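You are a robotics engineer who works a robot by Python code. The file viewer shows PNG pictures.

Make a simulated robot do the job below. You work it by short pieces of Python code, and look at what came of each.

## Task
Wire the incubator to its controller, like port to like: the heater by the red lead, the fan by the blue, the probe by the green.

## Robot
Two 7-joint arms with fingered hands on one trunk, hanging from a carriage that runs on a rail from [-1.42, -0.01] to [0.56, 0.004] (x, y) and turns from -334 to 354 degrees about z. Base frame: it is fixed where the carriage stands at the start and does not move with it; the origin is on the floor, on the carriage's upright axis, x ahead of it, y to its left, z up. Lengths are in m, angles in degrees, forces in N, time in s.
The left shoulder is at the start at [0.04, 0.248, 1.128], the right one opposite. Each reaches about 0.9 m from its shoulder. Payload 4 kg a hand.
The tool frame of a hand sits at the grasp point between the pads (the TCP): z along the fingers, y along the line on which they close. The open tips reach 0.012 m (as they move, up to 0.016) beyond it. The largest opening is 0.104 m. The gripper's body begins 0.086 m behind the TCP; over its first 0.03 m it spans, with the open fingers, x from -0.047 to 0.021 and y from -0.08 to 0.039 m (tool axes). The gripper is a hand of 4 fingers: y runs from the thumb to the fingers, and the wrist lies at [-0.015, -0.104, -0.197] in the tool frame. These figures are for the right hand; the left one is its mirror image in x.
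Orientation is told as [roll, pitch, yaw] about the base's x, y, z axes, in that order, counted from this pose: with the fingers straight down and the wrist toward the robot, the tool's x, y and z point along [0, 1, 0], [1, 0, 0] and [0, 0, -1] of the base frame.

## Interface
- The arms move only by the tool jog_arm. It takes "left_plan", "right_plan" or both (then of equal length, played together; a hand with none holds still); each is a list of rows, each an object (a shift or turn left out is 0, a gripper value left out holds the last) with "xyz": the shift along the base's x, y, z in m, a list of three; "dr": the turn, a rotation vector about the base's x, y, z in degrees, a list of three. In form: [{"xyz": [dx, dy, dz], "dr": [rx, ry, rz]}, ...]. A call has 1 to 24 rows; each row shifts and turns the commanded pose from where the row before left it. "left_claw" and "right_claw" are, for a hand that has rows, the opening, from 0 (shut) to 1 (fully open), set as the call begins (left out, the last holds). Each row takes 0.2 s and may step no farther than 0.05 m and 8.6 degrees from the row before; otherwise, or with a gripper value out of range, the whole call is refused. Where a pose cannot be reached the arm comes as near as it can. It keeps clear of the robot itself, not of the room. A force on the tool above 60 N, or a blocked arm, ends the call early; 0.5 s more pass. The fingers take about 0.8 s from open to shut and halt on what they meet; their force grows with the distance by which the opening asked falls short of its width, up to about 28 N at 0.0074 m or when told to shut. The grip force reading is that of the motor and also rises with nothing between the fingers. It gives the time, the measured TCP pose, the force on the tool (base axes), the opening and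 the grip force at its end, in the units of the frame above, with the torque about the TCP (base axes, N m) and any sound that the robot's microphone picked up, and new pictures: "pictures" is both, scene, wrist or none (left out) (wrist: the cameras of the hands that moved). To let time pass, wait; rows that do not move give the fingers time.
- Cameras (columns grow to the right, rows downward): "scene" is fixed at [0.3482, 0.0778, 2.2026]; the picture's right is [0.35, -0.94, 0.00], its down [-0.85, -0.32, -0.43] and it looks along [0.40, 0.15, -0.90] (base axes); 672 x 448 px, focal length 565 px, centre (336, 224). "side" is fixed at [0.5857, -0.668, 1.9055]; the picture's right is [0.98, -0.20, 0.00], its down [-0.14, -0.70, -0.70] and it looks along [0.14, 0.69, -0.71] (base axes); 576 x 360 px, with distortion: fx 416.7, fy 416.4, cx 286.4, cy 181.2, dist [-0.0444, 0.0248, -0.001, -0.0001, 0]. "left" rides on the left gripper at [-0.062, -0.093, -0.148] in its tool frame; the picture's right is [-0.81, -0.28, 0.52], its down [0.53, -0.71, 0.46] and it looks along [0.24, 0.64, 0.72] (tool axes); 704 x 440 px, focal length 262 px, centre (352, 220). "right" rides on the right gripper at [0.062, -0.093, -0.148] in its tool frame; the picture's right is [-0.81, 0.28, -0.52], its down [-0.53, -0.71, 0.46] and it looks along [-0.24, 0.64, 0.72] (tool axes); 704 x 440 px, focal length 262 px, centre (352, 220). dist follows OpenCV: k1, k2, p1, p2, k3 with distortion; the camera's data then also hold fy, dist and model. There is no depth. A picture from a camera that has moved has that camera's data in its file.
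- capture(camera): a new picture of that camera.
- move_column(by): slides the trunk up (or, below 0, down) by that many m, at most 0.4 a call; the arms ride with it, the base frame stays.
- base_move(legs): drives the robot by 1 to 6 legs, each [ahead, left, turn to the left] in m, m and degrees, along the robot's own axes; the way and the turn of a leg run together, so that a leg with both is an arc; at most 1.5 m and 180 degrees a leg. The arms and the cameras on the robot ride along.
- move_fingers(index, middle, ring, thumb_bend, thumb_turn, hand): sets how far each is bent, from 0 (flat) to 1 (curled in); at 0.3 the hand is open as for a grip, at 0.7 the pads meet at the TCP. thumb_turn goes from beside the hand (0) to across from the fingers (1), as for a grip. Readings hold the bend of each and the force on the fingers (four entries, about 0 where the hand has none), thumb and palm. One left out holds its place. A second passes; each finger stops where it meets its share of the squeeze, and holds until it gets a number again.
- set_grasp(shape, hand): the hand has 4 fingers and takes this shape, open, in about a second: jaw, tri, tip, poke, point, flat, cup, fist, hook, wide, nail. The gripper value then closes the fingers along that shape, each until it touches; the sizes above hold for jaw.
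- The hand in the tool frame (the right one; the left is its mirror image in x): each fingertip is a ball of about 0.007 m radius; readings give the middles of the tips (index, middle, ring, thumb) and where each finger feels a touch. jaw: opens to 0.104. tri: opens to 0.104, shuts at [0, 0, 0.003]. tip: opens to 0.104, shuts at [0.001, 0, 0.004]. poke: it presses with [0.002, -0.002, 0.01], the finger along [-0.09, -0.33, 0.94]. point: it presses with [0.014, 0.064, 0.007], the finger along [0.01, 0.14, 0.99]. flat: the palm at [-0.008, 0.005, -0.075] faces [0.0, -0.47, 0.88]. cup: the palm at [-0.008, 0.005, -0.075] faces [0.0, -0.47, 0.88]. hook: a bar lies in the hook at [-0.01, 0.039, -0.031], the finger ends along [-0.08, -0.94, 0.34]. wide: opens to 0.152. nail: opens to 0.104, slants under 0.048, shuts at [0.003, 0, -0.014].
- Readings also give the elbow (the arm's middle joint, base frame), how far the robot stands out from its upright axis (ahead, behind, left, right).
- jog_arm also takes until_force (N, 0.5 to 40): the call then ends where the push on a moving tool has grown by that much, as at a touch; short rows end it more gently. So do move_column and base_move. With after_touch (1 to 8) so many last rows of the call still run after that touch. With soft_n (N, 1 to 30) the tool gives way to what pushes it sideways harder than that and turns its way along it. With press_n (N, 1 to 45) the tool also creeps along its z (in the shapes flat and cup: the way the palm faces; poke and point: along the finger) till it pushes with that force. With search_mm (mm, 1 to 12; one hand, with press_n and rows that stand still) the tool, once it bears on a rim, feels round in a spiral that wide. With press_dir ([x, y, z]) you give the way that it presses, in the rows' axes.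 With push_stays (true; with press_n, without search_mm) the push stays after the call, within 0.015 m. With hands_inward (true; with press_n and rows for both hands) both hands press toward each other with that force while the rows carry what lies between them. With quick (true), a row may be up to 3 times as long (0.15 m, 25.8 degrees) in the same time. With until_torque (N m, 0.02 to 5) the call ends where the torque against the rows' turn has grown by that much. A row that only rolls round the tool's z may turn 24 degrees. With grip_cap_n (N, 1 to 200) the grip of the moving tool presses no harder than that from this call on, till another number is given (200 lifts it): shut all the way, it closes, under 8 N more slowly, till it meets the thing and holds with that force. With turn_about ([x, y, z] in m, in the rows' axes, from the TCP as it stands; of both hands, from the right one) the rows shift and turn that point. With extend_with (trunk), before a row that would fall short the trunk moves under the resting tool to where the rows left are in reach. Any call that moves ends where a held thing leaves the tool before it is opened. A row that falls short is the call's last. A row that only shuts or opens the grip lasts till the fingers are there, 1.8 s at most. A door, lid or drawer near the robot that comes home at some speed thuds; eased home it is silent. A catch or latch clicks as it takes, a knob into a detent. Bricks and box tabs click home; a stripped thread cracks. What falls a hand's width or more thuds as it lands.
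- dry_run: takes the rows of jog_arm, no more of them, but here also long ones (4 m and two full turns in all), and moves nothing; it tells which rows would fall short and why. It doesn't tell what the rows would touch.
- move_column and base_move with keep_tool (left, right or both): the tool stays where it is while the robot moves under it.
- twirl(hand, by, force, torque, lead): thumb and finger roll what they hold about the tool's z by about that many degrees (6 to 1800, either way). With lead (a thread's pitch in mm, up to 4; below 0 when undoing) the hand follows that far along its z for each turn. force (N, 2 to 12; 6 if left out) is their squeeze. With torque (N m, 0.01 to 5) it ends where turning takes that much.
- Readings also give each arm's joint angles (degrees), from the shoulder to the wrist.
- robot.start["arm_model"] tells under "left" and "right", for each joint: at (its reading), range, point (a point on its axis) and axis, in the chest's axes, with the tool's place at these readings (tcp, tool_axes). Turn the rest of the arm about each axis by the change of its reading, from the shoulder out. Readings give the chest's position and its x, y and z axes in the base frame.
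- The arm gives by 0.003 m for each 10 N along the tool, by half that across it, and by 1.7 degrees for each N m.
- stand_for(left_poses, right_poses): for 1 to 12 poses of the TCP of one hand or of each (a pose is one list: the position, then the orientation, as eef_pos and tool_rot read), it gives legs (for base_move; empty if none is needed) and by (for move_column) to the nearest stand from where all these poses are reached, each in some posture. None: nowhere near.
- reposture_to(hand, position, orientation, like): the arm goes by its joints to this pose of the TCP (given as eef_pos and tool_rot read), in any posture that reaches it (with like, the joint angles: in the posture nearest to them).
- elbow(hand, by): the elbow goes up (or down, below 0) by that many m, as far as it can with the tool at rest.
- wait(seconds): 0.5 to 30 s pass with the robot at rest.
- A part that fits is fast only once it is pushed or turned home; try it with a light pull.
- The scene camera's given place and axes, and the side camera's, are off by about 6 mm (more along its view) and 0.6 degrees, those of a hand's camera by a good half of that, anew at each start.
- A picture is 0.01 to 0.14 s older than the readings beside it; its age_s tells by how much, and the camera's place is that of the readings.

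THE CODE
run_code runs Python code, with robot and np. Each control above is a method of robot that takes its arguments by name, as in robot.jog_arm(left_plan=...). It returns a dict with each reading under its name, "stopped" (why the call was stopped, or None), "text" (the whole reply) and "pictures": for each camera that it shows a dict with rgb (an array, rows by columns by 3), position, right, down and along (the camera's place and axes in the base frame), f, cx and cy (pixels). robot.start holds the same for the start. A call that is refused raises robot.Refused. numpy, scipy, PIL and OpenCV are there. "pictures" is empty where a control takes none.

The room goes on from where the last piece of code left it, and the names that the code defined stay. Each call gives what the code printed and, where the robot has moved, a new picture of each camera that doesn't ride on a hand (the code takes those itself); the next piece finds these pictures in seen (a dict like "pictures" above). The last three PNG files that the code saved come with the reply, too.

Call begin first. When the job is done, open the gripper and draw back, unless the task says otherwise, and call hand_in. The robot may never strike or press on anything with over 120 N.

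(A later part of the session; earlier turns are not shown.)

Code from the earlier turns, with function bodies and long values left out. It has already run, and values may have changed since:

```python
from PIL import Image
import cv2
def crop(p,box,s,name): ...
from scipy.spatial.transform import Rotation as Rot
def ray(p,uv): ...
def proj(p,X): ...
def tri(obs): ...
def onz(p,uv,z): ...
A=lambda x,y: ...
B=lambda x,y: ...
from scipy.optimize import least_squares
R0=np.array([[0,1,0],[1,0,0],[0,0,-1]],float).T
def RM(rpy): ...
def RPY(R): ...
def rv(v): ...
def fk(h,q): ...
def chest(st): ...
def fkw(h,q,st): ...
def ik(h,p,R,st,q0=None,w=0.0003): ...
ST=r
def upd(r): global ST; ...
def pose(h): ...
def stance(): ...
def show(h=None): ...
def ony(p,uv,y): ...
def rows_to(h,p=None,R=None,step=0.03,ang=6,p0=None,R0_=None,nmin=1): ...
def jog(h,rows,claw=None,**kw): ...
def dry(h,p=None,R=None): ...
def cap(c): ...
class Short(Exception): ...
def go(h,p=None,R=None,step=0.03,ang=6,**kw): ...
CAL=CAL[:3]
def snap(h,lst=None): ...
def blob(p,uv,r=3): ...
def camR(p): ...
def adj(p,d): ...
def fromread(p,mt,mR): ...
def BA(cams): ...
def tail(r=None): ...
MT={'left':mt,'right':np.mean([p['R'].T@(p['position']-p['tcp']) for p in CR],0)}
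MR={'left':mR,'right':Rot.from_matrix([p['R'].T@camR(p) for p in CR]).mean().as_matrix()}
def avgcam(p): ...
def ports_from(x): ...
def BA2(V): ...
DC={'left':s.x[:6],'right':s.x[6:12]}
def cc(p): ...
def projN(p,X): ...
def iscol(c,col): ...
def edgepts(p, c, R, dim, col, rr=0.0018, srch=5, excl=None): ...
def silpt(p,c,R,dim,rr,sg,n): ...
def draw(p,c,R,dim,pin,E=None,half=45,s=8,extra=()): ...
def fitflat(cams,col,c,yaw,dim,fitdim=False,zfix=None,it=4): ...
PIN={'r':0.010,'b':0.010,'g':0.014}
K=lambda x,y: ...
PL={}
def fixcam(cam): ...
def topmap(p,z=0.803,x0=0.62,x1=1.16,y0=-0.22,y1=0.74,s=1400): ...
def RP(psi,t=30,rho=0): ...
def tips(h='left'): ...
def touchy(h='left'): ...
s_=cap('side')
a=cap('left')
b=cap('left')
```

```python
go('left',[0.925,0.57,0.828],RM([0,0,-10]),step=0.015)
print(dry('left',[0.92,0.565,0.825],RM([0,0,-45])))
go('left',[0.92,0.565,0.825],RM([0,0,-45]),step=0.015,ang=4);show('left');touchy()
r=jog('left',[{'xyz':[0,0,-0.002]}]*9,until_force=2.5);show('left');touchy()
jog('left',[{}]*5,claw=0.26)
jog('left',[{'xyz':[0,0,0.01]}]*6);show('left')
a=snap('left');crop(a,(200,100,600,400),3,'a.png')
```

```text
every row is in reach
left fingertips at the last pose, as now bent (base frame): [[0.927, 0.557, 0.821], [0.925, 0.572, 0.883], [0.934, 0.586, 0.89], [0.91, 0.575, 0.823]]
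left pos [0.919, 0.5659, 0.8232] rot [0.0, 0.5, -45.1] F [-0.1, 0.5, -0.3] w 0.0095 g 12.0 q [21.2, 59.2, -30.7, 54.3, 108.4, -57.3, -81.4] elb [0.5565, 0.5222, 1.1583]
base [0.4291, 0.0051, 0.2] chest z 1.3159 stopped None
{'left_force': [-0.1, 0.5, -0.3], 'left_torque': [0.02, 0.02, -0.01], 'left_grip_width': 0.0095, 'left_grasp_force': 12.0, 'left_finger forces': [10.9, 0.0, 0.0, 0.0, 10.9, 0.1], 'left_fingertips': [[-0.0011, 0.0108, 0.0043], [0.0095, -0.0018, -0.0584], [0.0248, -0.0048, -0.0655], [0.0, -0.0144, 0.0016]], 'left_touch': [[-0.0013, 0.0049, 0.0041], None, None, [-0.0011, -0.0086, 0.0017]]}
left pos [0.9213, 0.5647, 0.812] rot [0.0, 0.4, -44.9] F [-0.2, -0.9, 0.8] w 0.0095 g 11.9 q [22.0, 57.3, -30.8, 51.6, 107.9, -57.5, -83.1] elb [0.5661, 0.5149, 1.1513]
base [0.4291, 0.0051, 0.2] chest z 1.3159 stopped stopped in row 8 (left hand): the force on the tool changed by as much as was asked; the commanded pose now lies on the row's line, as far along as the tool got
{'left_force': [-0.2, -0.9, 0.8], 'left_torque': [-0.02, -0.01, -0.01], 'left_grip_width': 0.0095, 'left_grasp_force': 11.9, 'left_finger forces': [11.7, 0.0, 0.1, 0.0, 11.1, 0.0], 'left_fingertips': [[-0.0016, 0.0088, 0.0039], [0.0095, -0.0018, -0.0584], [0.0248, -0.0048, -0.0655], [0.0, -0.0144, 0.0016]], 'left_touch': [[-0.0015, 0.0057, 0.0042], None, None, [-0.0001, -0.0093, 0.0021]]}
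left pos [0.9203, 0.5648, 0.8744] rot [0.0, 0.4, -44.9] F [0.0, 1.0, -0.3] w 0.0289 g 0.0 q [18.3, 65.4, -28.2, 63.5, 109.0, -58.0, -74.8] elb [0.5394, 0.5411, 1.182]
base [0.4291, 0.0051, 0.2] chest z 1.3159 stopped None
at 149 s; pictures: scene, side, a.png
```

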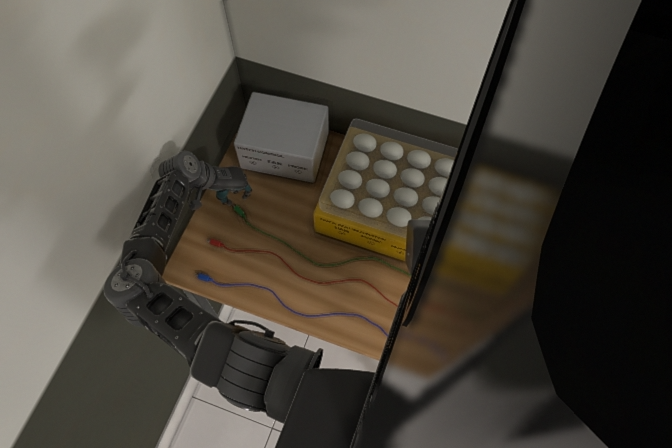

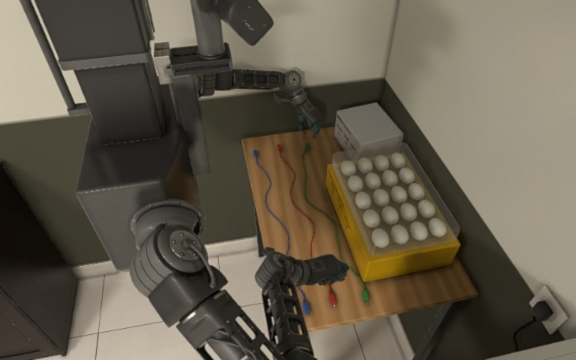

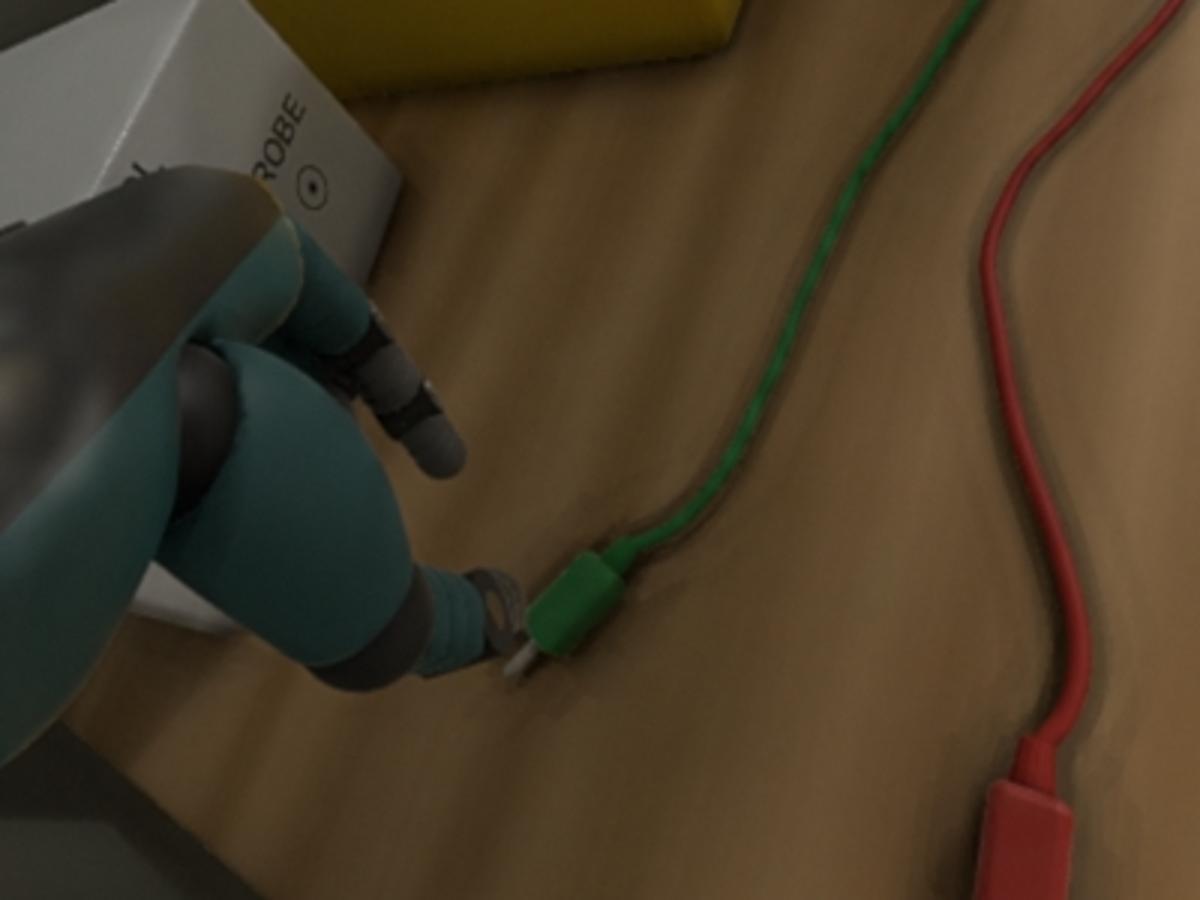

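```python
DIM=np.array([0.030,0.0133,0.0133]);ZP=0.8066
def guess(p,rear,front):
    A_=onz(p,rear,ZP);B_=onz(p,front,ZP);d=B_-A_;return (A_+B_)/2,np.degrees(np.arctan2(d[1],d[0]))
q=cc(a);U=lambda x,y:(200+x/3,100+y/3)
c,yw=guess(q,U(605,570),U(545,640));print(c,yw)
c,yw,dm,im=fitflat([q],'g',c,yw,DIM,zfix=ZP);print(c,yw);PL['gL']=(c,yw)
# lid corners
print('lid top FL',tri([(cc(CAL[3]),(238,69)),(cc(b if False else CAL[9]),(368,20))]))
Image.fromarray(im[0]).save('a.png')
def mark(p,pts,s=2):
    im=cv2.resize(p['rgb'],None,fx=s,fy=s,interpolation=cv2.INTER_CUBIC)
    for X in pts:
        u=(proj(p,X)+0.5)*s-0.5;cv2.drawMarker(im,(int(u[0]),int(u[1])),(255,0,255),cv2.MARKER_CROSS,10,1)
    return im
pts=[[x,y,z] for x in(0.945,) for y in(0.34,-0.05) for z in(0.90,0.94,0.96,0.98)]
Image.fromarray(mark(cc(CAL[9]),pts)).save('b.png');Image.fromarray(mark(cc(CAL[3]),pts)).save('c.png')
```

```text
[0.917  0.5693 0.8066] 66.3842764436504
[0.9182 0.5685 0.8065] 63.00930173000943
lid top FL (array([1.118 , 0.3167, 0.9939]), [[-2.3, -1.0], [2.3, 1.6]])
at 149 s; pictures: a.png, b.png, c.png
```

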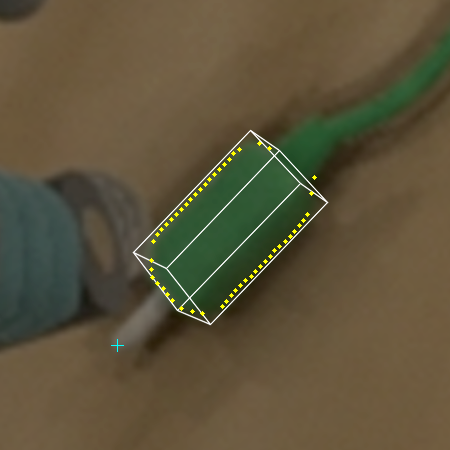

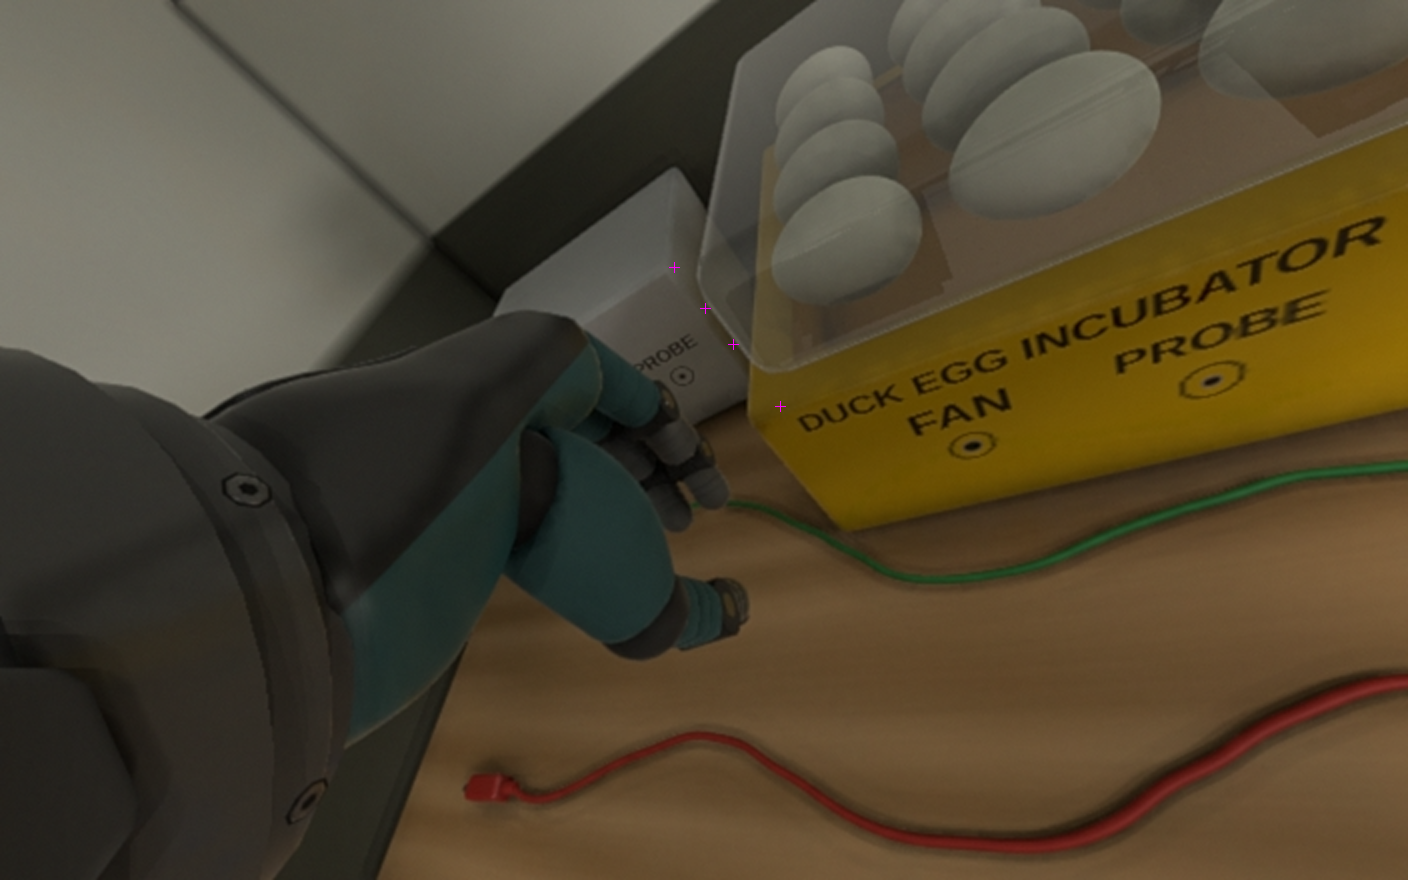

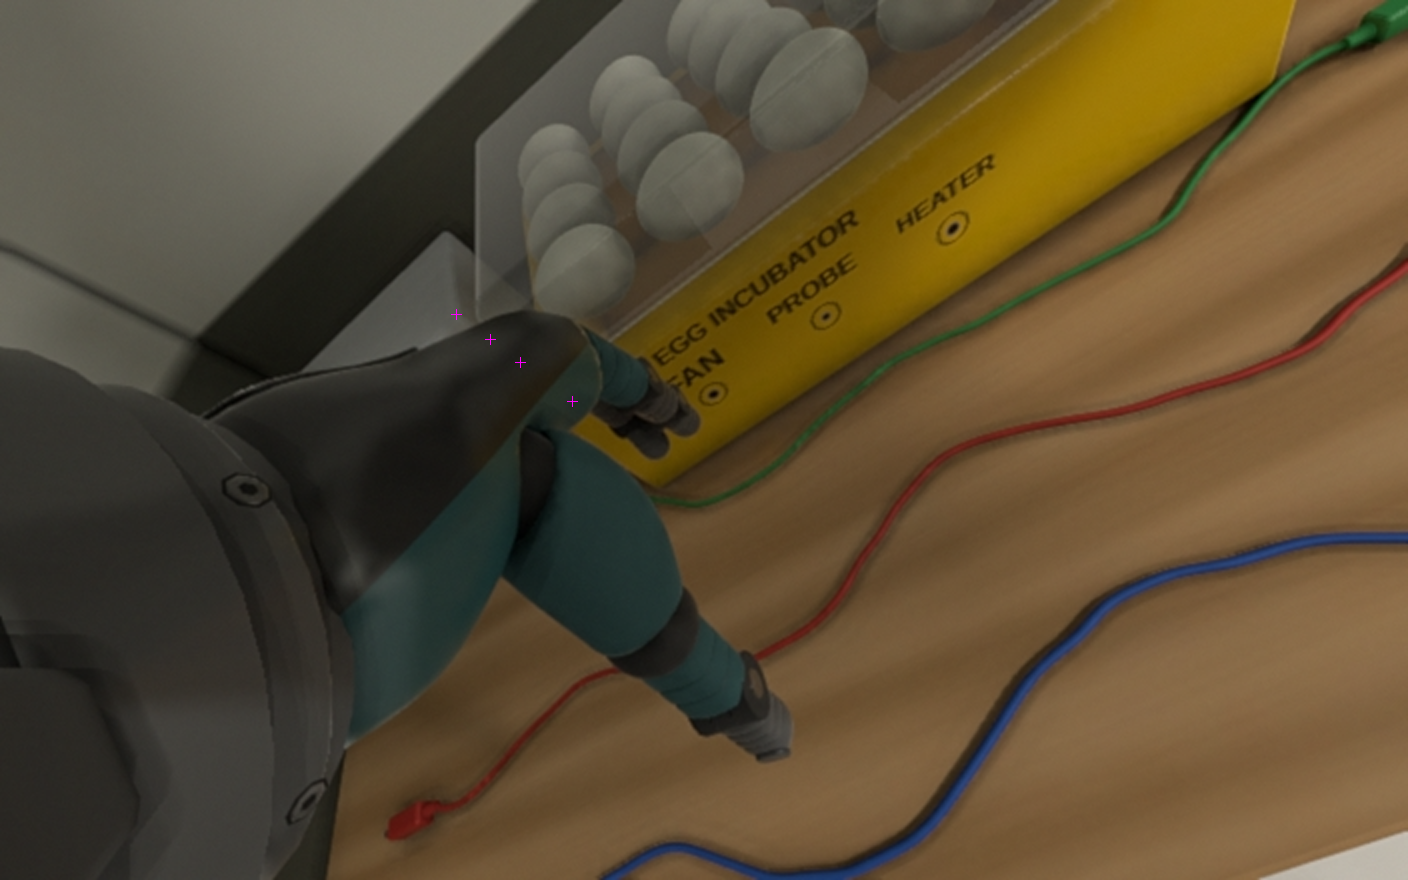

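```python
BOX={'lid':([0.953,-0.048,0.9],[1.225,0.338,0.972]),'inc':([0.935,-0.066,0.8],[1.24,0.356,0.90]),'ctl':([1.046,0.405,0.8],[1.25,0.645,0.925]),
'wallL':([0,0.715,0],[2,1,3]),'table':([0.665,-0.175,0.7],[1.27,0.70,0.80]),'micro':([0.83,-1,0.8],[1.3,-0.45,1.18]),'cab':([0.68,-1,0],[1.3,-0.40,0.86])}
def spheres(h,p,R,elbow=None):
    m=np.array([1 if h=='left' else -1,1,1]);S={}
    for n,c,r in [('wrist',[0.015,-0.104,-0.197],0.068),('cuff',[0.015,-0.065,-0.145],0.045),('palm',[0.015,-0.02,-0.10],0.042),('cam',[-0.064,-0.097,-0.153],0.028)]:
        S[n]=(p+R@(np.array(c)*m),r)
    if elbow is not None:
        for i,f in enumerate((0.2,0.4,0.6,0.8)): S[f'fore{i}']=(S['wrist'][0]*(1-f)+np.array(elbow)*f,0.05)
        S['elbow']=(np.array(elbow),0.08)
    return S
def clear(h,p=None,R=None,elbow=None,lim=0.04):
    if p is None: p,R=pose(h);elbow=ST[h+'_elbow']
    S=spheres(h,np.array(p),R,elbow);out=[]
    o='right' if h=='left' else 'left';S2=spheres(o,*pose(o),ST[o+'_elbow'])
    for n,(c,r) in S.items():
        for b,(lo,hi) in BOX.items():
            d=np.linalg.norm(np.maximum(np.maximum(np.array(lo)-c,c-np.array(hi)),0))-r
            if d<lim: out.append((n,b,round(float(d),3)))
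        for n2,(c2,r2) in S2.items():
            d=np.linalg.norm(c-c2)-r-r2
            if d<lim: out.append((n,o+n2,round(float(d),3)))
    return out
def graspT(c,psi,t=30,back=0.005,z=0.813):
    R=RP(psi,t);ax=np.array([np.cos(np.radians(psi)),np.sin(np.radians(psi)),0])
    p=np.array(c)-ax*back-R@np.array([0,-0.001,0.003]);p[2]=z
    return p,R
gp,gR=graspT(*PL['gL']);print(gp,clear('left',gp,gR,[0.62,0.30,1.05]))
go('left',[0.90,0.52,0.93],RM([0,0,-20]))
go('left',[0.88,0.50,0.93],RM([-10,0,45]));show('left')
go('left',[0.88,0.54,0.92],RP(10));show('left')
print(dry('left',gp+[0,0,0.07],gR))
```

```text
[0.9144 0.5632 0.813 ] [('wrist', 'lid', 0.011), ('wrist', 'inc', 0.029), ('wrist', 'ctl', 0.035), ('fore0', 'lid', 0.037)]
left pos [0.8819, 0.4991, 0.9286] rot [-10.2, -0.1, 44.9] F [-0.6, 0.0, 0.0] w 0.0289 g 0.0 q [5.2, 90.9, -38.6, 114.5, 29.9, -48.2, 104.4] elb [0.4951, 0.576, 1.306]
base [0.4291, 0.0051, 0.2] chest z 1.3159 stopped None
left pos [0.8791, 0.541, 0.9214] rot [-30.1, 0.2, 100.2] F [0.1, 0.4, 0.2] w 0.0289 g 0.0 q [5.1, 77.7, -36.3, 112.2, 18.8, -80.1, 156.2] elb [0.4973, 0.5654, 1.2326]
base [0.4291, 0.0051, 0.2] chest z 1.3159 stopped None
every row is in reach
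left fingertips at the last pose, as now bent (base frame): [[0.897, 0.575, 0.878], [0.904, 0.535, 0.918], [0.898, 0.516, 0.918], [0.935, 0.555, 0.879]]
at 155 s; pictures: scene, side
```

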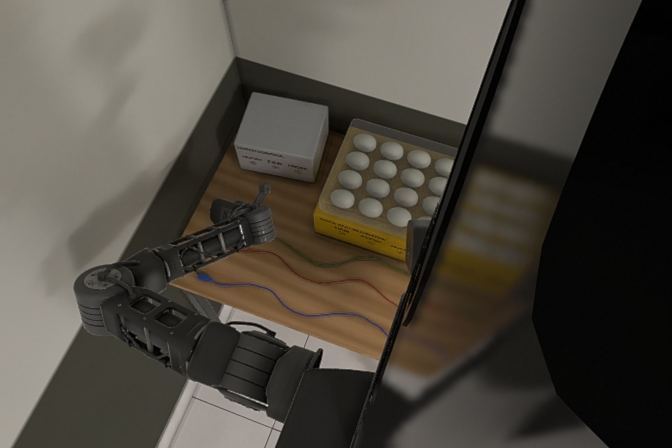

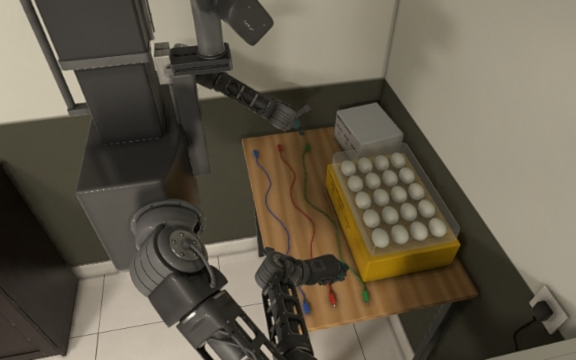

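```python
go('left',gp+[0,0,0.07],gR,ang=4);show('left');print(clear('left'))
go('left',gp+[0,0,0.035],gR,until_force=3);show('left');print(clear('left'))
a=snap('left')
c,yw,dm,im=fitflat([cc(a)],'g',*PL['gL'],DIM,zfix=ZP);print(c,yw)
Image.fromarray(im[0]).save('a.png');crop(a,(0,0,704,440),2,'b.png')
```

```text
left pos [0.9132, 0.5631, 0.8813] rot [-30.0, -0.2, 153.1] F [0.3, -1.0, 0.1] w 0.0289 g 0.1 q [29.3, 43.0, -34.6, 72.3, 14.3, -112.0, 169.3] elb [0.6157, 0.4582, 1.1113]
base [0.4291, 0.0051, 0.2] chest z 1.3156 stopped None
[('wrist', 'lid', 0.038)]
left pos [0.9162, 0.5634, 0.8485] rot [-29.8, 0.0, 152.7] F [-0.9, 0.1, 0.1] w 0.0289 g 0.0 q [29.9, 40.7, -37.0, 66.5, 14.0, -107.2, 170.5] elb [0.6203, 0.4452, 1.1033]
base [0.4291, 0.0051, 0.2] chest z 1.316 stopped None
[('wrist', 'lid', 0.021)]
[0.9173 0.5702 0.8066] 63.24659663421176
at 161 s; pictures: scene, side, a.png, b.png
```

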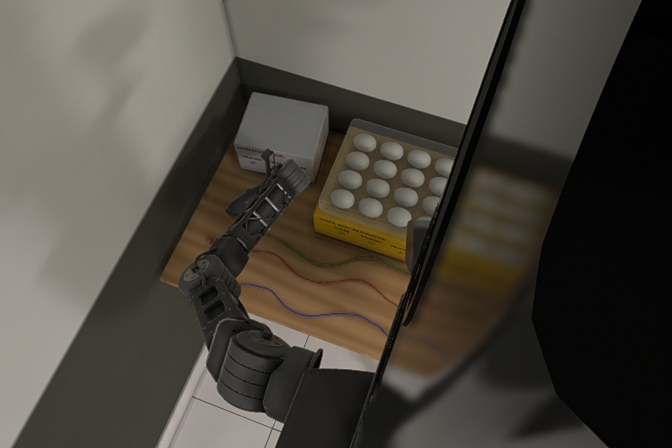

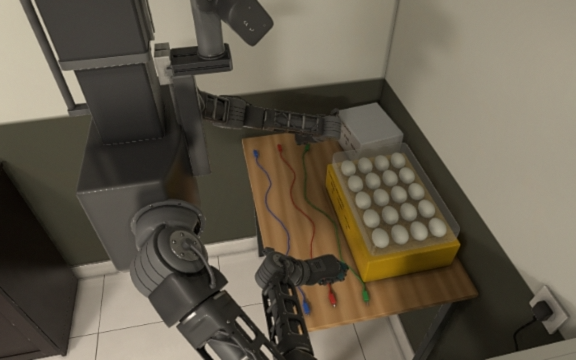

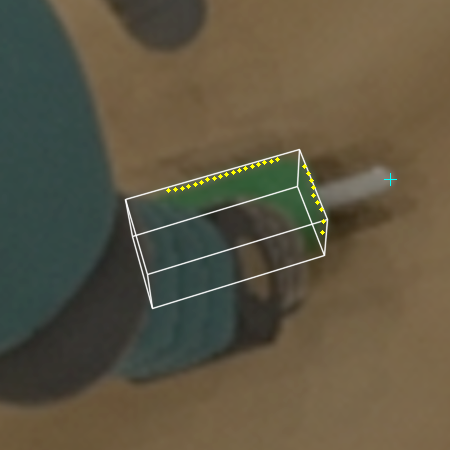

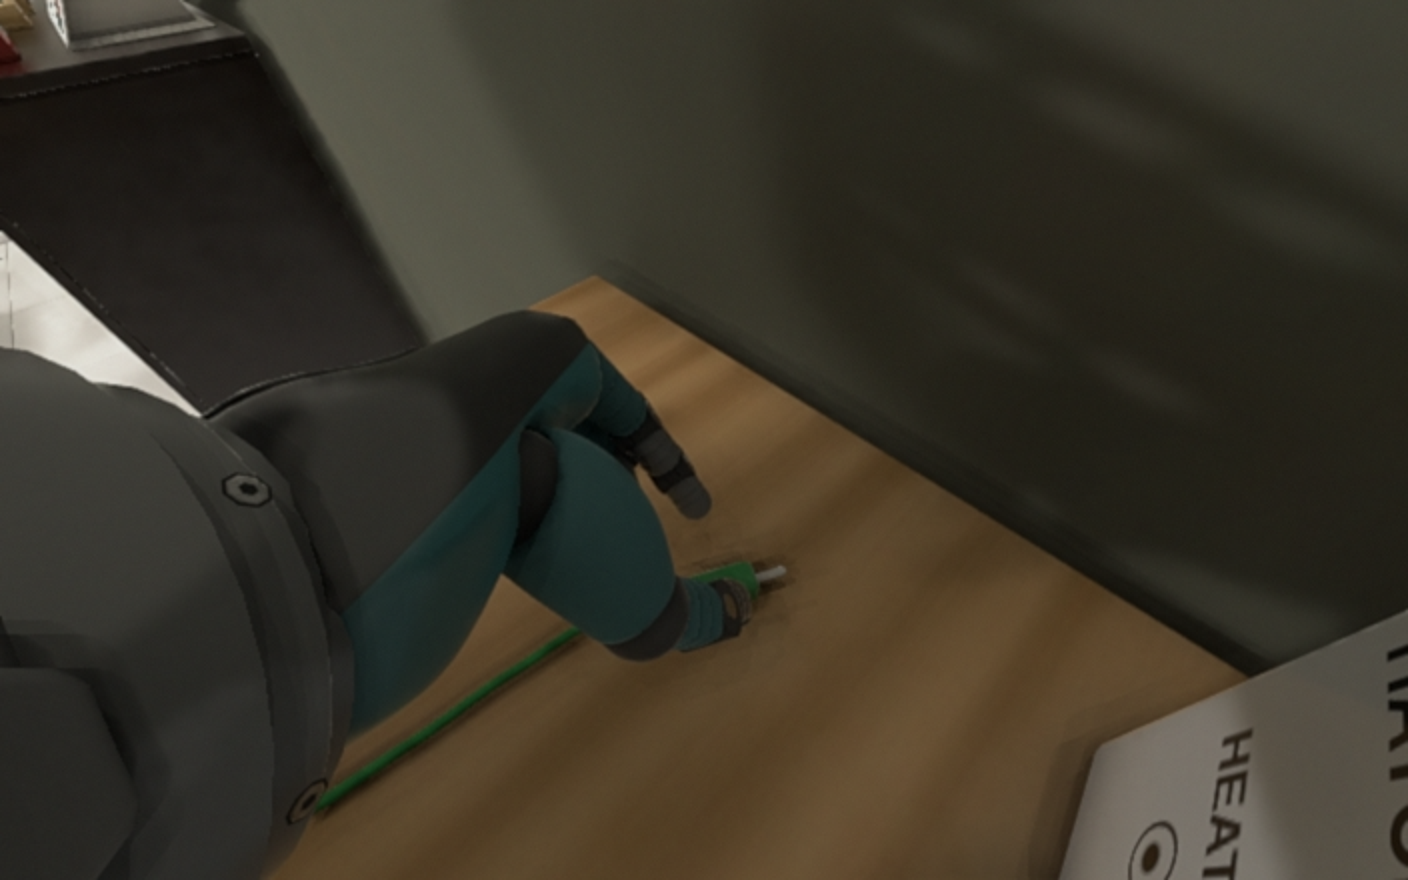

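```python
upd(robot.elbow(hand='left',by=-0.04));show('left');print(clear('left'))
c=(c+PL['gL'][0])/2
gp,gR=graspT(c,63.1,back=0.005)
go('left',gp+[0,0,0.012],gR,until_force=3);show('left');print(clear('left'))
def descend(h='left',n=10,f=2.5):
    r=jog(h,[{'xyz':[0,0,-0.002]}]*n,until_force=f);show(h);touchy(h);return r
descend()
r=jog('left',[{}]*7,claw=0,grip_cap_n=22);show('left');touchy();tail()
a=cap('left')
r=jog('left',[{'xyz':[0,0,0.006]}]*4+[{}]*2);show('left');touchy();tail()
b=cap('left')
def zoom(q,box=(300,200,440,340),s=5,gam=0.7):
    im=cv2.resize(q['rgb'][box[1]:box[3],box[0]:box[2]],None,fx=s,fy=s,interpolation=cv2.INTER_CUBIC)
    return np.clip(255*(im/255.)**gam,0,255).astype(np.uint8)
Image.fromarray(np.hstack([zoom(a),zoom(b)])).save('a.png')
```

```text
left pos [0.9161, 0.5631, 0.8485] rot [-30.0, 0.4, 152.7] F [1.1, -0.1, -0.3] w 0.0289 g 0.1 q [24.0, 32.2, -19.3, 66.8, -3.3, -107.8, 161.3] elb [0.6084, 0.4155, 1.0698]
base [0.4291, 0.0051, 0.2] chest z 1.3158 stopped None
[('wrist', 'lid', 0.021)]
left pos [0.9127, 0.5628, 0.8253] rot [-29.8, 0.0, 152.8] F [-0.5, -0.1, 0.0] w 0.0289 g 0.0 q [24.2, 30.8, -19.8, 62.7, -4.0, -104.7, 162.3] elb [0.6098, 0.4056, 1.0687]
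base [0.4291, 0.0051, 0.2] chest z 1.3157 stopped None
[('wrist', 'lid', 0.012), ('wrist', 'inc', 0.04)]
left pos [0.9128, 0.564, 0.8129] rot [-29.7, 0.2, 152.7] F [0.5, -0.6, 0.8] w 0.0289 g 0.1 q [24.7, 29.8, -20.0, 59.8, -4.5, -102.6, 162.7] elb [0.6151, 0.405, 1.0692]
base [0.4291, 0.0051, 0.2] chest z 1.3157 stopped stopped in row 9 (left hand): the force on the tool changed by as much as was asked; the commanded pose now lies on the row's line, as far along as the tool got
{'left_force': [0.5, -0.6, 0.8], 'left_torque': [0.01, 0.02, -0.01], 'left_grip_width': 0.0289, 'left_grasp_force': 0.1, 'left_finger forces': [0.0, 0.1, 0.0, 0.0, 1.2, 0.0], 'left_fingertips': [[0.0003, 0.0215, 0.004], [0.0084, -0.0042, -0.0471], [0.0251, -0.0073, -0.0557], [-0.0006, -0.0211, 0.0035]], 'left_touch': [None, None, None, [0.0053, -0.0229, 0.0112]]}
left pos [0.9126, 0.5641, 0.8129] rot [-29.7, 0.2, 152.7] F [0.42, -0.15, 1.22] w 0.0094 g 9.9 q [24.7, 29.8, -20.0, 59.8, -4.5, -102.6, 162.7] elb [0.6151, 0.405, 1.0692]
base [0.4291, 0.0051, 0.2] chest z 1.3157 stopped None
{'left_force': [-1.4, 0.8, 0.2], 'left_mean force': [0.42, -0.15, 1.22], 'left_torque': [-0.03, -0.01, -0.01], 'left_grip_width': 0.0094, 'left_grasp_force': 9.9, 'left_finger forces': [9.4, 0.1, 0.0, 0.0, 10.3, 0.0], 'left_fingertips': [[-0.0008, 0.0118, 0.0036], [0.0081, -0.0036, -0.0586], [0.025, -0.005, -0.0646], [-0.0003, -0.0128, 0.0027]], 'left_touch': [[-0.0007, 0.0064, 0.0041], None, None, [0.0003, -0.0072, 0.0045]]}
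left joints allow a turn about the tool's z of: [180.0, -60.0]
left pos [0.9143, 0.5647, 0.8359] rot [-30.0, -0.1, 153.1] F [-0.15, -0.11, -0.08] w 0.0094 g 9.8 q [24.1, 31.0, -19.1, 64.3, -4.5, -106.3, 161.5] elb [0.6063, 0.4094, 1.0679]
base [0.4291, 0.0051, 0.2] chest z 1.3157 stopped None
{'left_force': [0.1, 1.1, 0.1], 'left_mean force': [-0.15, -0.11, -0.08], 'left_torque': [-0.02, 0.03, -0.02], 'left_grip_width': 0.0094, 'left_grasp_force': 9.8, 'left_finger forces': [9.0, 0.1, 0.0, 0.0, 9.0, 0.1], 'left_fingertips': [[-0.0006, 0.0107, 0.0037], [0.0081, -0.0036, -0.0586], [0.025, -0.005, -0.0646], [-0.0003, -0.0128, 0.0027]], 'left_touch': [[-0.0007, 0.0072, 0.004], None, None, [-0.0008, -0.0066, 0.0028]]}
left joints allow a turn about the tool's z of: [180.0, -70.0]
at 169 s; pictures: scene, side, a.png
```

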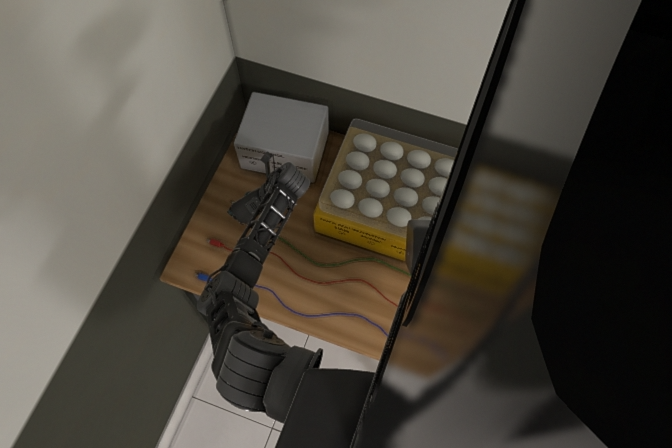

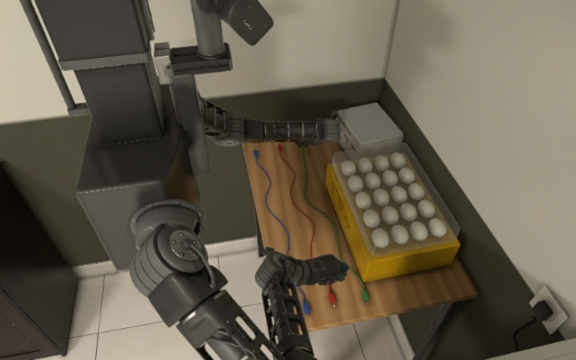

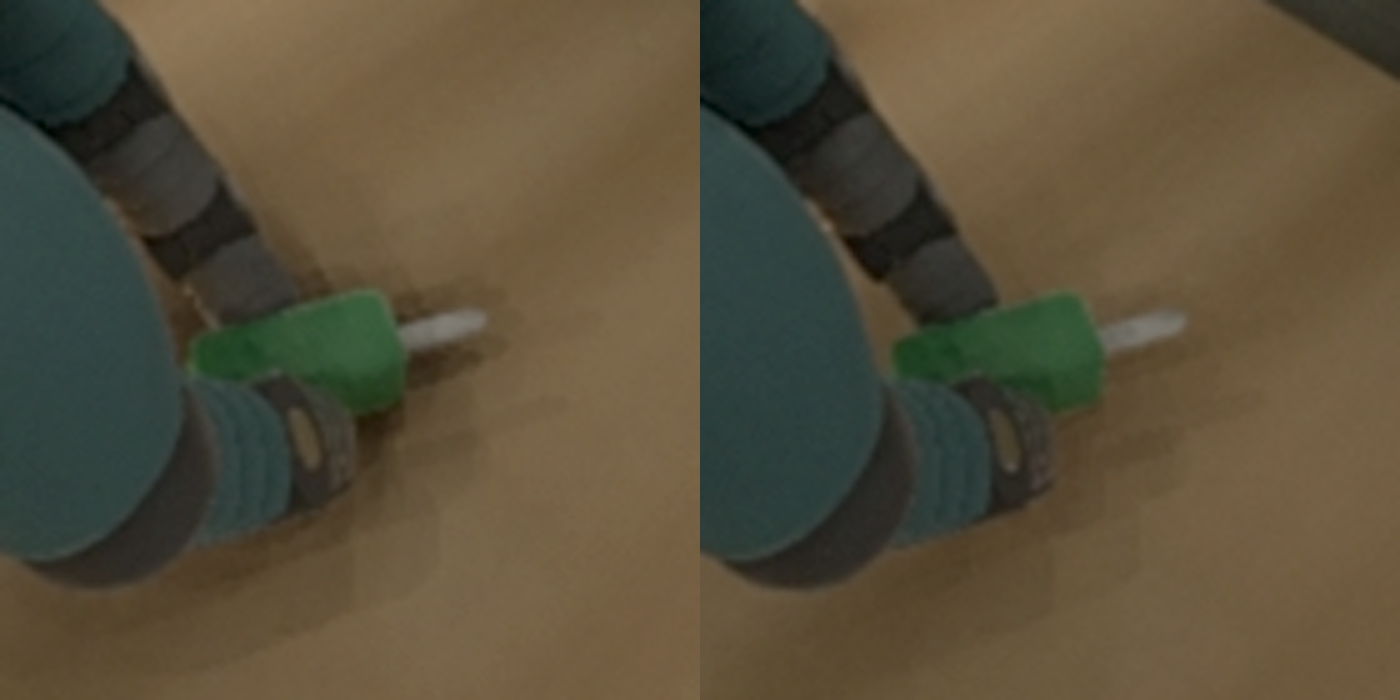

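```python
G0=a;G1=b
go('left',[0.90,0.54,0.86],RP(40),step=0.015,ang=4)
go('left',[0.88,0.50,0.865],RP(0,30,15),step=0.015,ang=4);show('left');touchy()
Rr=RM([0,-45,50]);pr_=[0.86,0.27,0.875]
print(clear('right',pr_,Rr,[0.62,-0.22,1.05]))
go('right',[0.83,0.10,0.89],[0,-35,35]);print(dry('right',pr_,Rr))
go('right',pr_,Rr,until_force=4);show('right');print(clear('right'))
a=snap('right');b=cap('left')
crop(a,(0,0,704,440),2,'a.png');Image.fromarray(zoom(b)).save('b.png')
```

```text
left pos [0.8799, 0.4993, 0.8657] rot [-30.0, 15.3, 89.7] F [0.0, -0.6, 0.4] w 0.0097 g 9.9 q [-19.5, 61.5, -6.3, 108.8, 19.7, -63.7, 136.1] elb [0.4461, 0.5324, 1.1605]
base [0.4291, 0.005, 0.2] chest z 1.3161 stopped None
{'left_force': [0.0, -0.6, 0.4], 'left_torque': [-0.01, 0.0, -0.02], 'left_grip_width': 0.0097, 'left_grasp_force': 9.9, 'left_finger forces': [9.5, 0.0, 0.0, 0.1, 9.4, 0.1], 'left_fingertips': [[-0.0006, 0.0107, 0.0037], [0.0081, -0.0036, -0.0586], [0.0247, -0.0043, -0.0661], [-0.0003, -0.0128, 0.0027]], 'left_touch': [[-0.0011, 0.0068, 0.0036], None, None, [-0.0015, -0.0069, 0.0032]]}
[]
every row is in reach
right fingertips at the last pose, as now bent (base frame): [[0.864, 0.287, 0.887], [0.877, 0.276, 0.887], [0.85, 0.219, 0.909], [0.851, 0.259, 0.858]]
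right pos [0.8589, 0.2705, 0.8768] rot [0.1, -44.9, 49.7] F [0.2, -0.4, -0.4] w 0.0232 g 0.1 q [46.7, 1.2, -104.5, 75.7, -54.7, -39.4, 113.6] elb [0.7022, -0.2233, 1.09]
base [0.4291, 0.0051, 0.2] chest z 1.3155 stopped None
[]
at 183 s; pictures: scene, side, a.png, b.png
```

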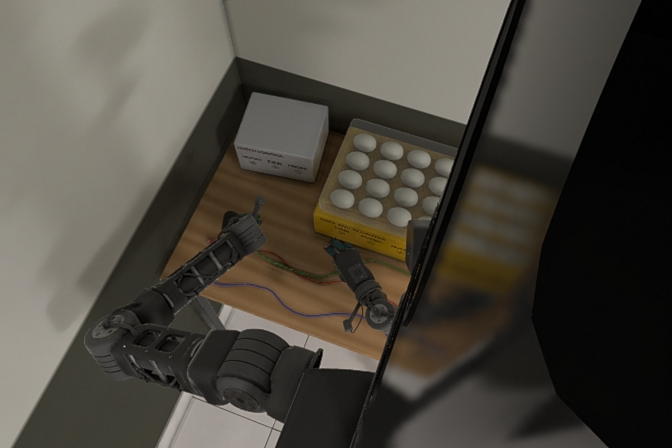

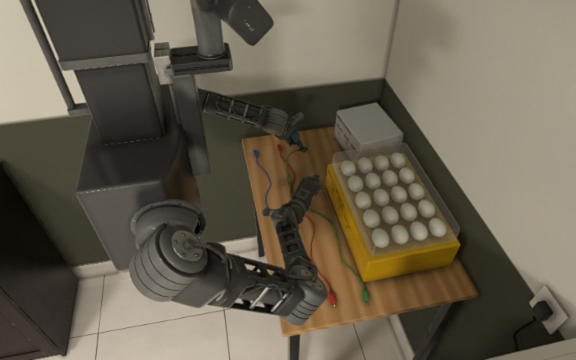

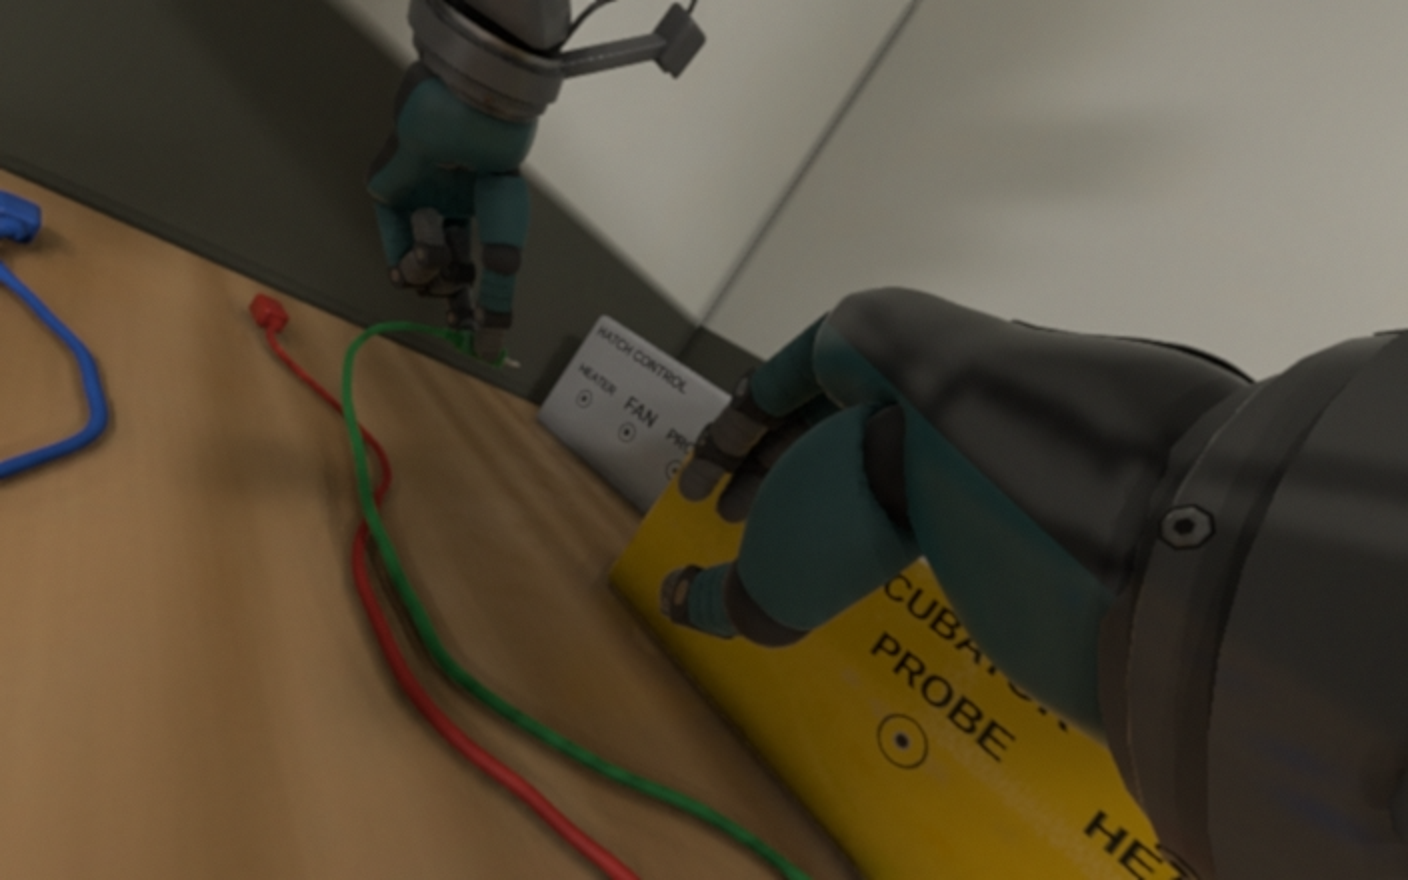

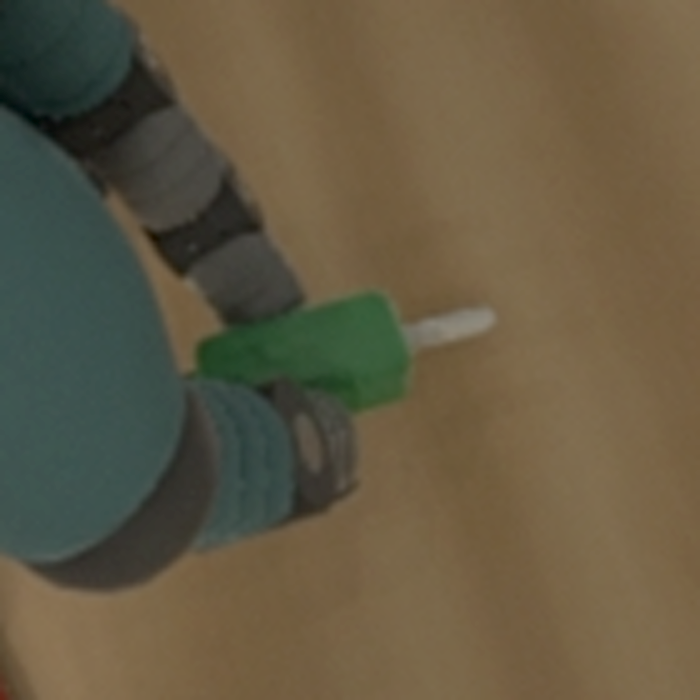

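```python
tp,tR=[0.84,0.42,0.865],RP(-30,30,15)
print(clear('left',tp,tR,[0.45,0.5,1.14]))
go('left',tp,tR,step=0.015,ang=4);show('left');touchy();print(clear('left'))
a=snap('right');b=cap('left')
u=proj(cc(a),pose('left')[0]).astype(int);print(u)
bx=(u[0]-35,u[1]-35,u[0]+35,u[1]+35);print(bx)
Image.fromarray(np.hstack([zoom(a,bx,10,0.55),zoom(b,(335,235,405,305),10)])).save('a.png')
```

```text
[]
left pos [0.8411, 0.4199, 0.8652] rot [-29.8, 14.9, 60.1] F [0.5, 0.7, -0.2] w 0.0085 g 10.1 q [-35.7, 71.8, -2.5, 117.7, 20.4, -44.7, 124.7] elb [0.4335, 0.5595, 1.2171]
base [0.4291, 0.0051, 0.2] chest z 1.3163 stopped None
{'left_force': [0.5, 0.7, -0.2], 'left_torque': [-0.01, 0.02, 0.0], 'left_grip_width': 0.0085, 'left_grasp_force': 10.1, 'left_finger forces': [8.7, 0.0, 0.0, 0.0, 8.7, 0.0], 'left_fingertips': [[-0.0008, 0.0108, 0.0035], [0.0081, -0.0036, -0.0586], [0.0247, -0.0043, -0.0661], [-0.0004, -0.0112, 0.0032]], 'left_touch': [[-0.0003, 0.0069, 0.0042], None, None, [-0.0011, -0.0072, 0.003]]}
[]
[234 181]
(np.int64(199), np.int64(146), np.int64(269), np.int64(216))
at 186 s; pictures: scene, side, a.png
```

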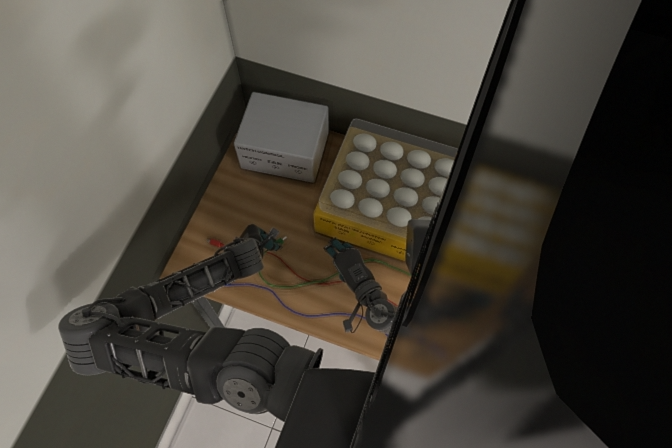

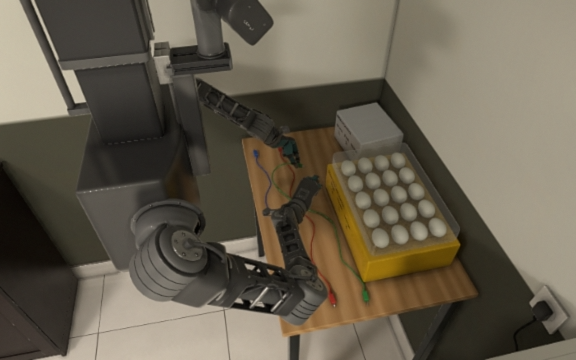

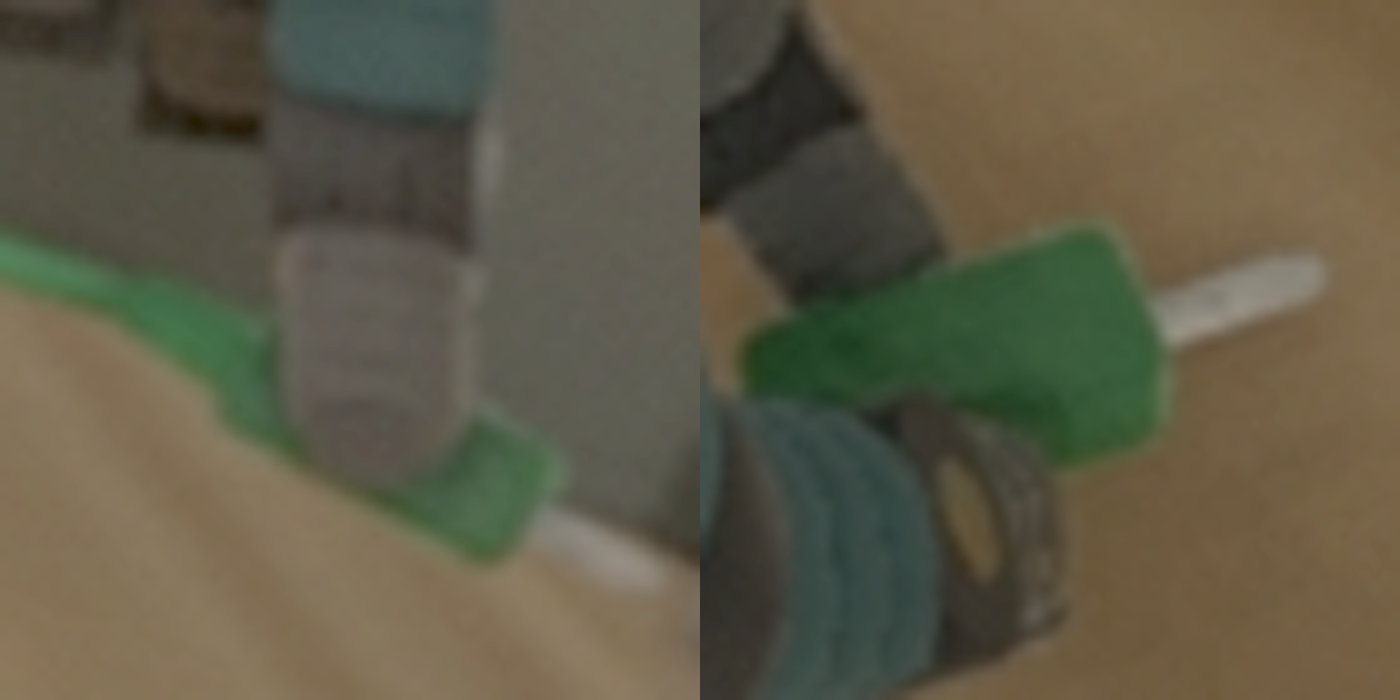

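```python
def lefttool(p):
    # left picture as a camera in the left tool frame
    q=dict(p);q['position']=MT['left'].copy();q['right'],q['down'],q['along']=MR['left'].T
    return adj(q,DC['left'])
def intool(q,pl):
    # any world camera q expressed in the tool frame belonging to left picture pl
    l=avgcam(pl);R=camR(l)@MR['left'].T;t=l['position']-R@MT['left']
    o=dict(q);o['position']=R.T@(q['position']-t);o['right'],o['down'],o['along']=(R.T@camR(q)).T;return o
def toolpose(pl):
    l=avgcam(pl);R=camR(l)@MR['left'].T;return l['position']-R@MT['left'],R
def nomplug(t=30,back=0.005):
    s,c=np.sin(np.radians(t)),np.cos(np.radians(t));ax=np.array([-c,0,s]);up=np.array([-s,0,-c])
    return np.array([0,0,0.0033])+ax*back-up*0.0032,np.array([ax,np.cross(up,ax),up]).T
def isfinger(q,co): 
    return (co[2]>0.72*co[0]) and co.mean()<70
def fit6(views,col,c0,R0p,ymid=None,it=4,sig=(0.003,0.12),pinsig=0.3):
    # views: (cam, tip uv or None, pin point uv or None, excl)
    x=np.zeros(6+3*len(views))
    def un(x): return c0+R0p@x[:3],R0p@Rot.from_rotvec(x[3:6]).as_matrix(),x[6:].reshape(-1,3)
    for k in range(it):
        c,R,o=un(x);E=[edgepts(v[0],c+oo,R,DIM,col,srch=6 if k==0 else 3,excl=v[3]) for v,oo in zip(views,o)]
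        def f(x):
            c,R,o=un(x);r=[]
            for (p,tip,pp,_),oo,e in zip(views,o,E):
                r+=[(silpt(p,c+oo,R,DIM,0.0018,sg,n)-q)@n/0.8 for sg,n,q in e]
                T_,B_=projN(p,[c+oo+R[:,0]*(DIM[0]/2+PIN[col]),c+oo+R[:,0]*DIM[0]/2]);d=(T_-B_)/np.linalg.norm(T_-B_);n=np.array([-d[1],d[0]])
                if tip is not None: r+=[(T_-tip)@n/pinsig,(T_-tip)@d/0.7]
                if pp is not None: r+=[(B_-pp)@n/pinsig]
            r+=list(x[:3]/sig[0])+list(x[3:6]/sig[1])+list(o[0]/1e-5)+list(o[1:].ravel()/0.0008)
            if ymid is not None:
                pc=np.array([-0.0005,ymid,0.0035]);r.append((pc-c)@R[:,1]/0.0005)
            return np.array(r)
        x=least_squares(f,x,x_scale=np.r_[[1e-3]*3,[0.03]*3,[1e-3]*(len(x)-6)],loss='soft_l1').x
    c,R,o=un(x);tip=c+R[:,0]*(DIM[0]/2+PIN[col])
    print('dc(mm, along/side/up)',x[:3]*1000,'roll,pitch(down+),yaw',np.degrees(x[3:6]),'tip rel nominal',R0p.T@(tip-c0)*1000,'offs',o[1:]*1000)
    return c,R,np.hstack([draw(v[0],c+oo,R,DIM,PIN[col],e,half=35,s=10) for v,oo,e in zip(views,o,E)])
Z=lambda bx,s,x,y:np.array([bx[0]+(x+0.5)/s-0.5,bx[1]+(y+0.5)/s-0.5])
LB=(335,235,405,305)
c0,Rn=nomplug()
vl=(lefttool(b),Z(LB,10,628,268),Z(LB,10,480,321),isfinger);vr=(intool(cc(a),b),Z(bx,10,665,588),Z(bx,10,545,528),lambda q,co:q[0]<Z(bx,10,480,0)[0] and q[0]>Z(bx,10,260,0)[0] and q[1]<Z(bx,10,0,490)[1] and q[1]<Z(bx,10,0,0)[1]+ (q[0]-bx[0])*0.55+27)
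fit6([vl],'g',c0,Rn,ymid=-0.0001)
ch,Rh,im=fit6([vl,vr],'g',c0,Rn,ymid=-0.0001);Image.fromarray(im).save('a.png')
print(R0.shape,Rn.T@(tri([(vl[0],vl[1]),(vr[0],vr[1])])[0]-c0)*1000,tri([(vl[0],vl[1]),(vr[0],vr[1])])[1])
```

```text
dc(mm, along/side/up) [-0.3024  0.879   0.5464] roll,pitch(down+),yaw [ 8.7415 -5.6895 -0.5677] tip rel nominal [28.5536  0.3741  3.3884] offs []
dc(mm, along/side/up) [-0.419   0.8442  0.5095] roll,pitch(down+),yaw [ 7.8569 -0.5942  1.894 ] tip rel nominal [28.5636  1.7791  0.8749] offs [[ 0.3289  0.0109 -0.147 ]]
(3, 3) [29.3045  1.8291  1.0029] [[-0.2, 0.1], [0.2, 0.1]]
at 186 s; pictures: a.png
```

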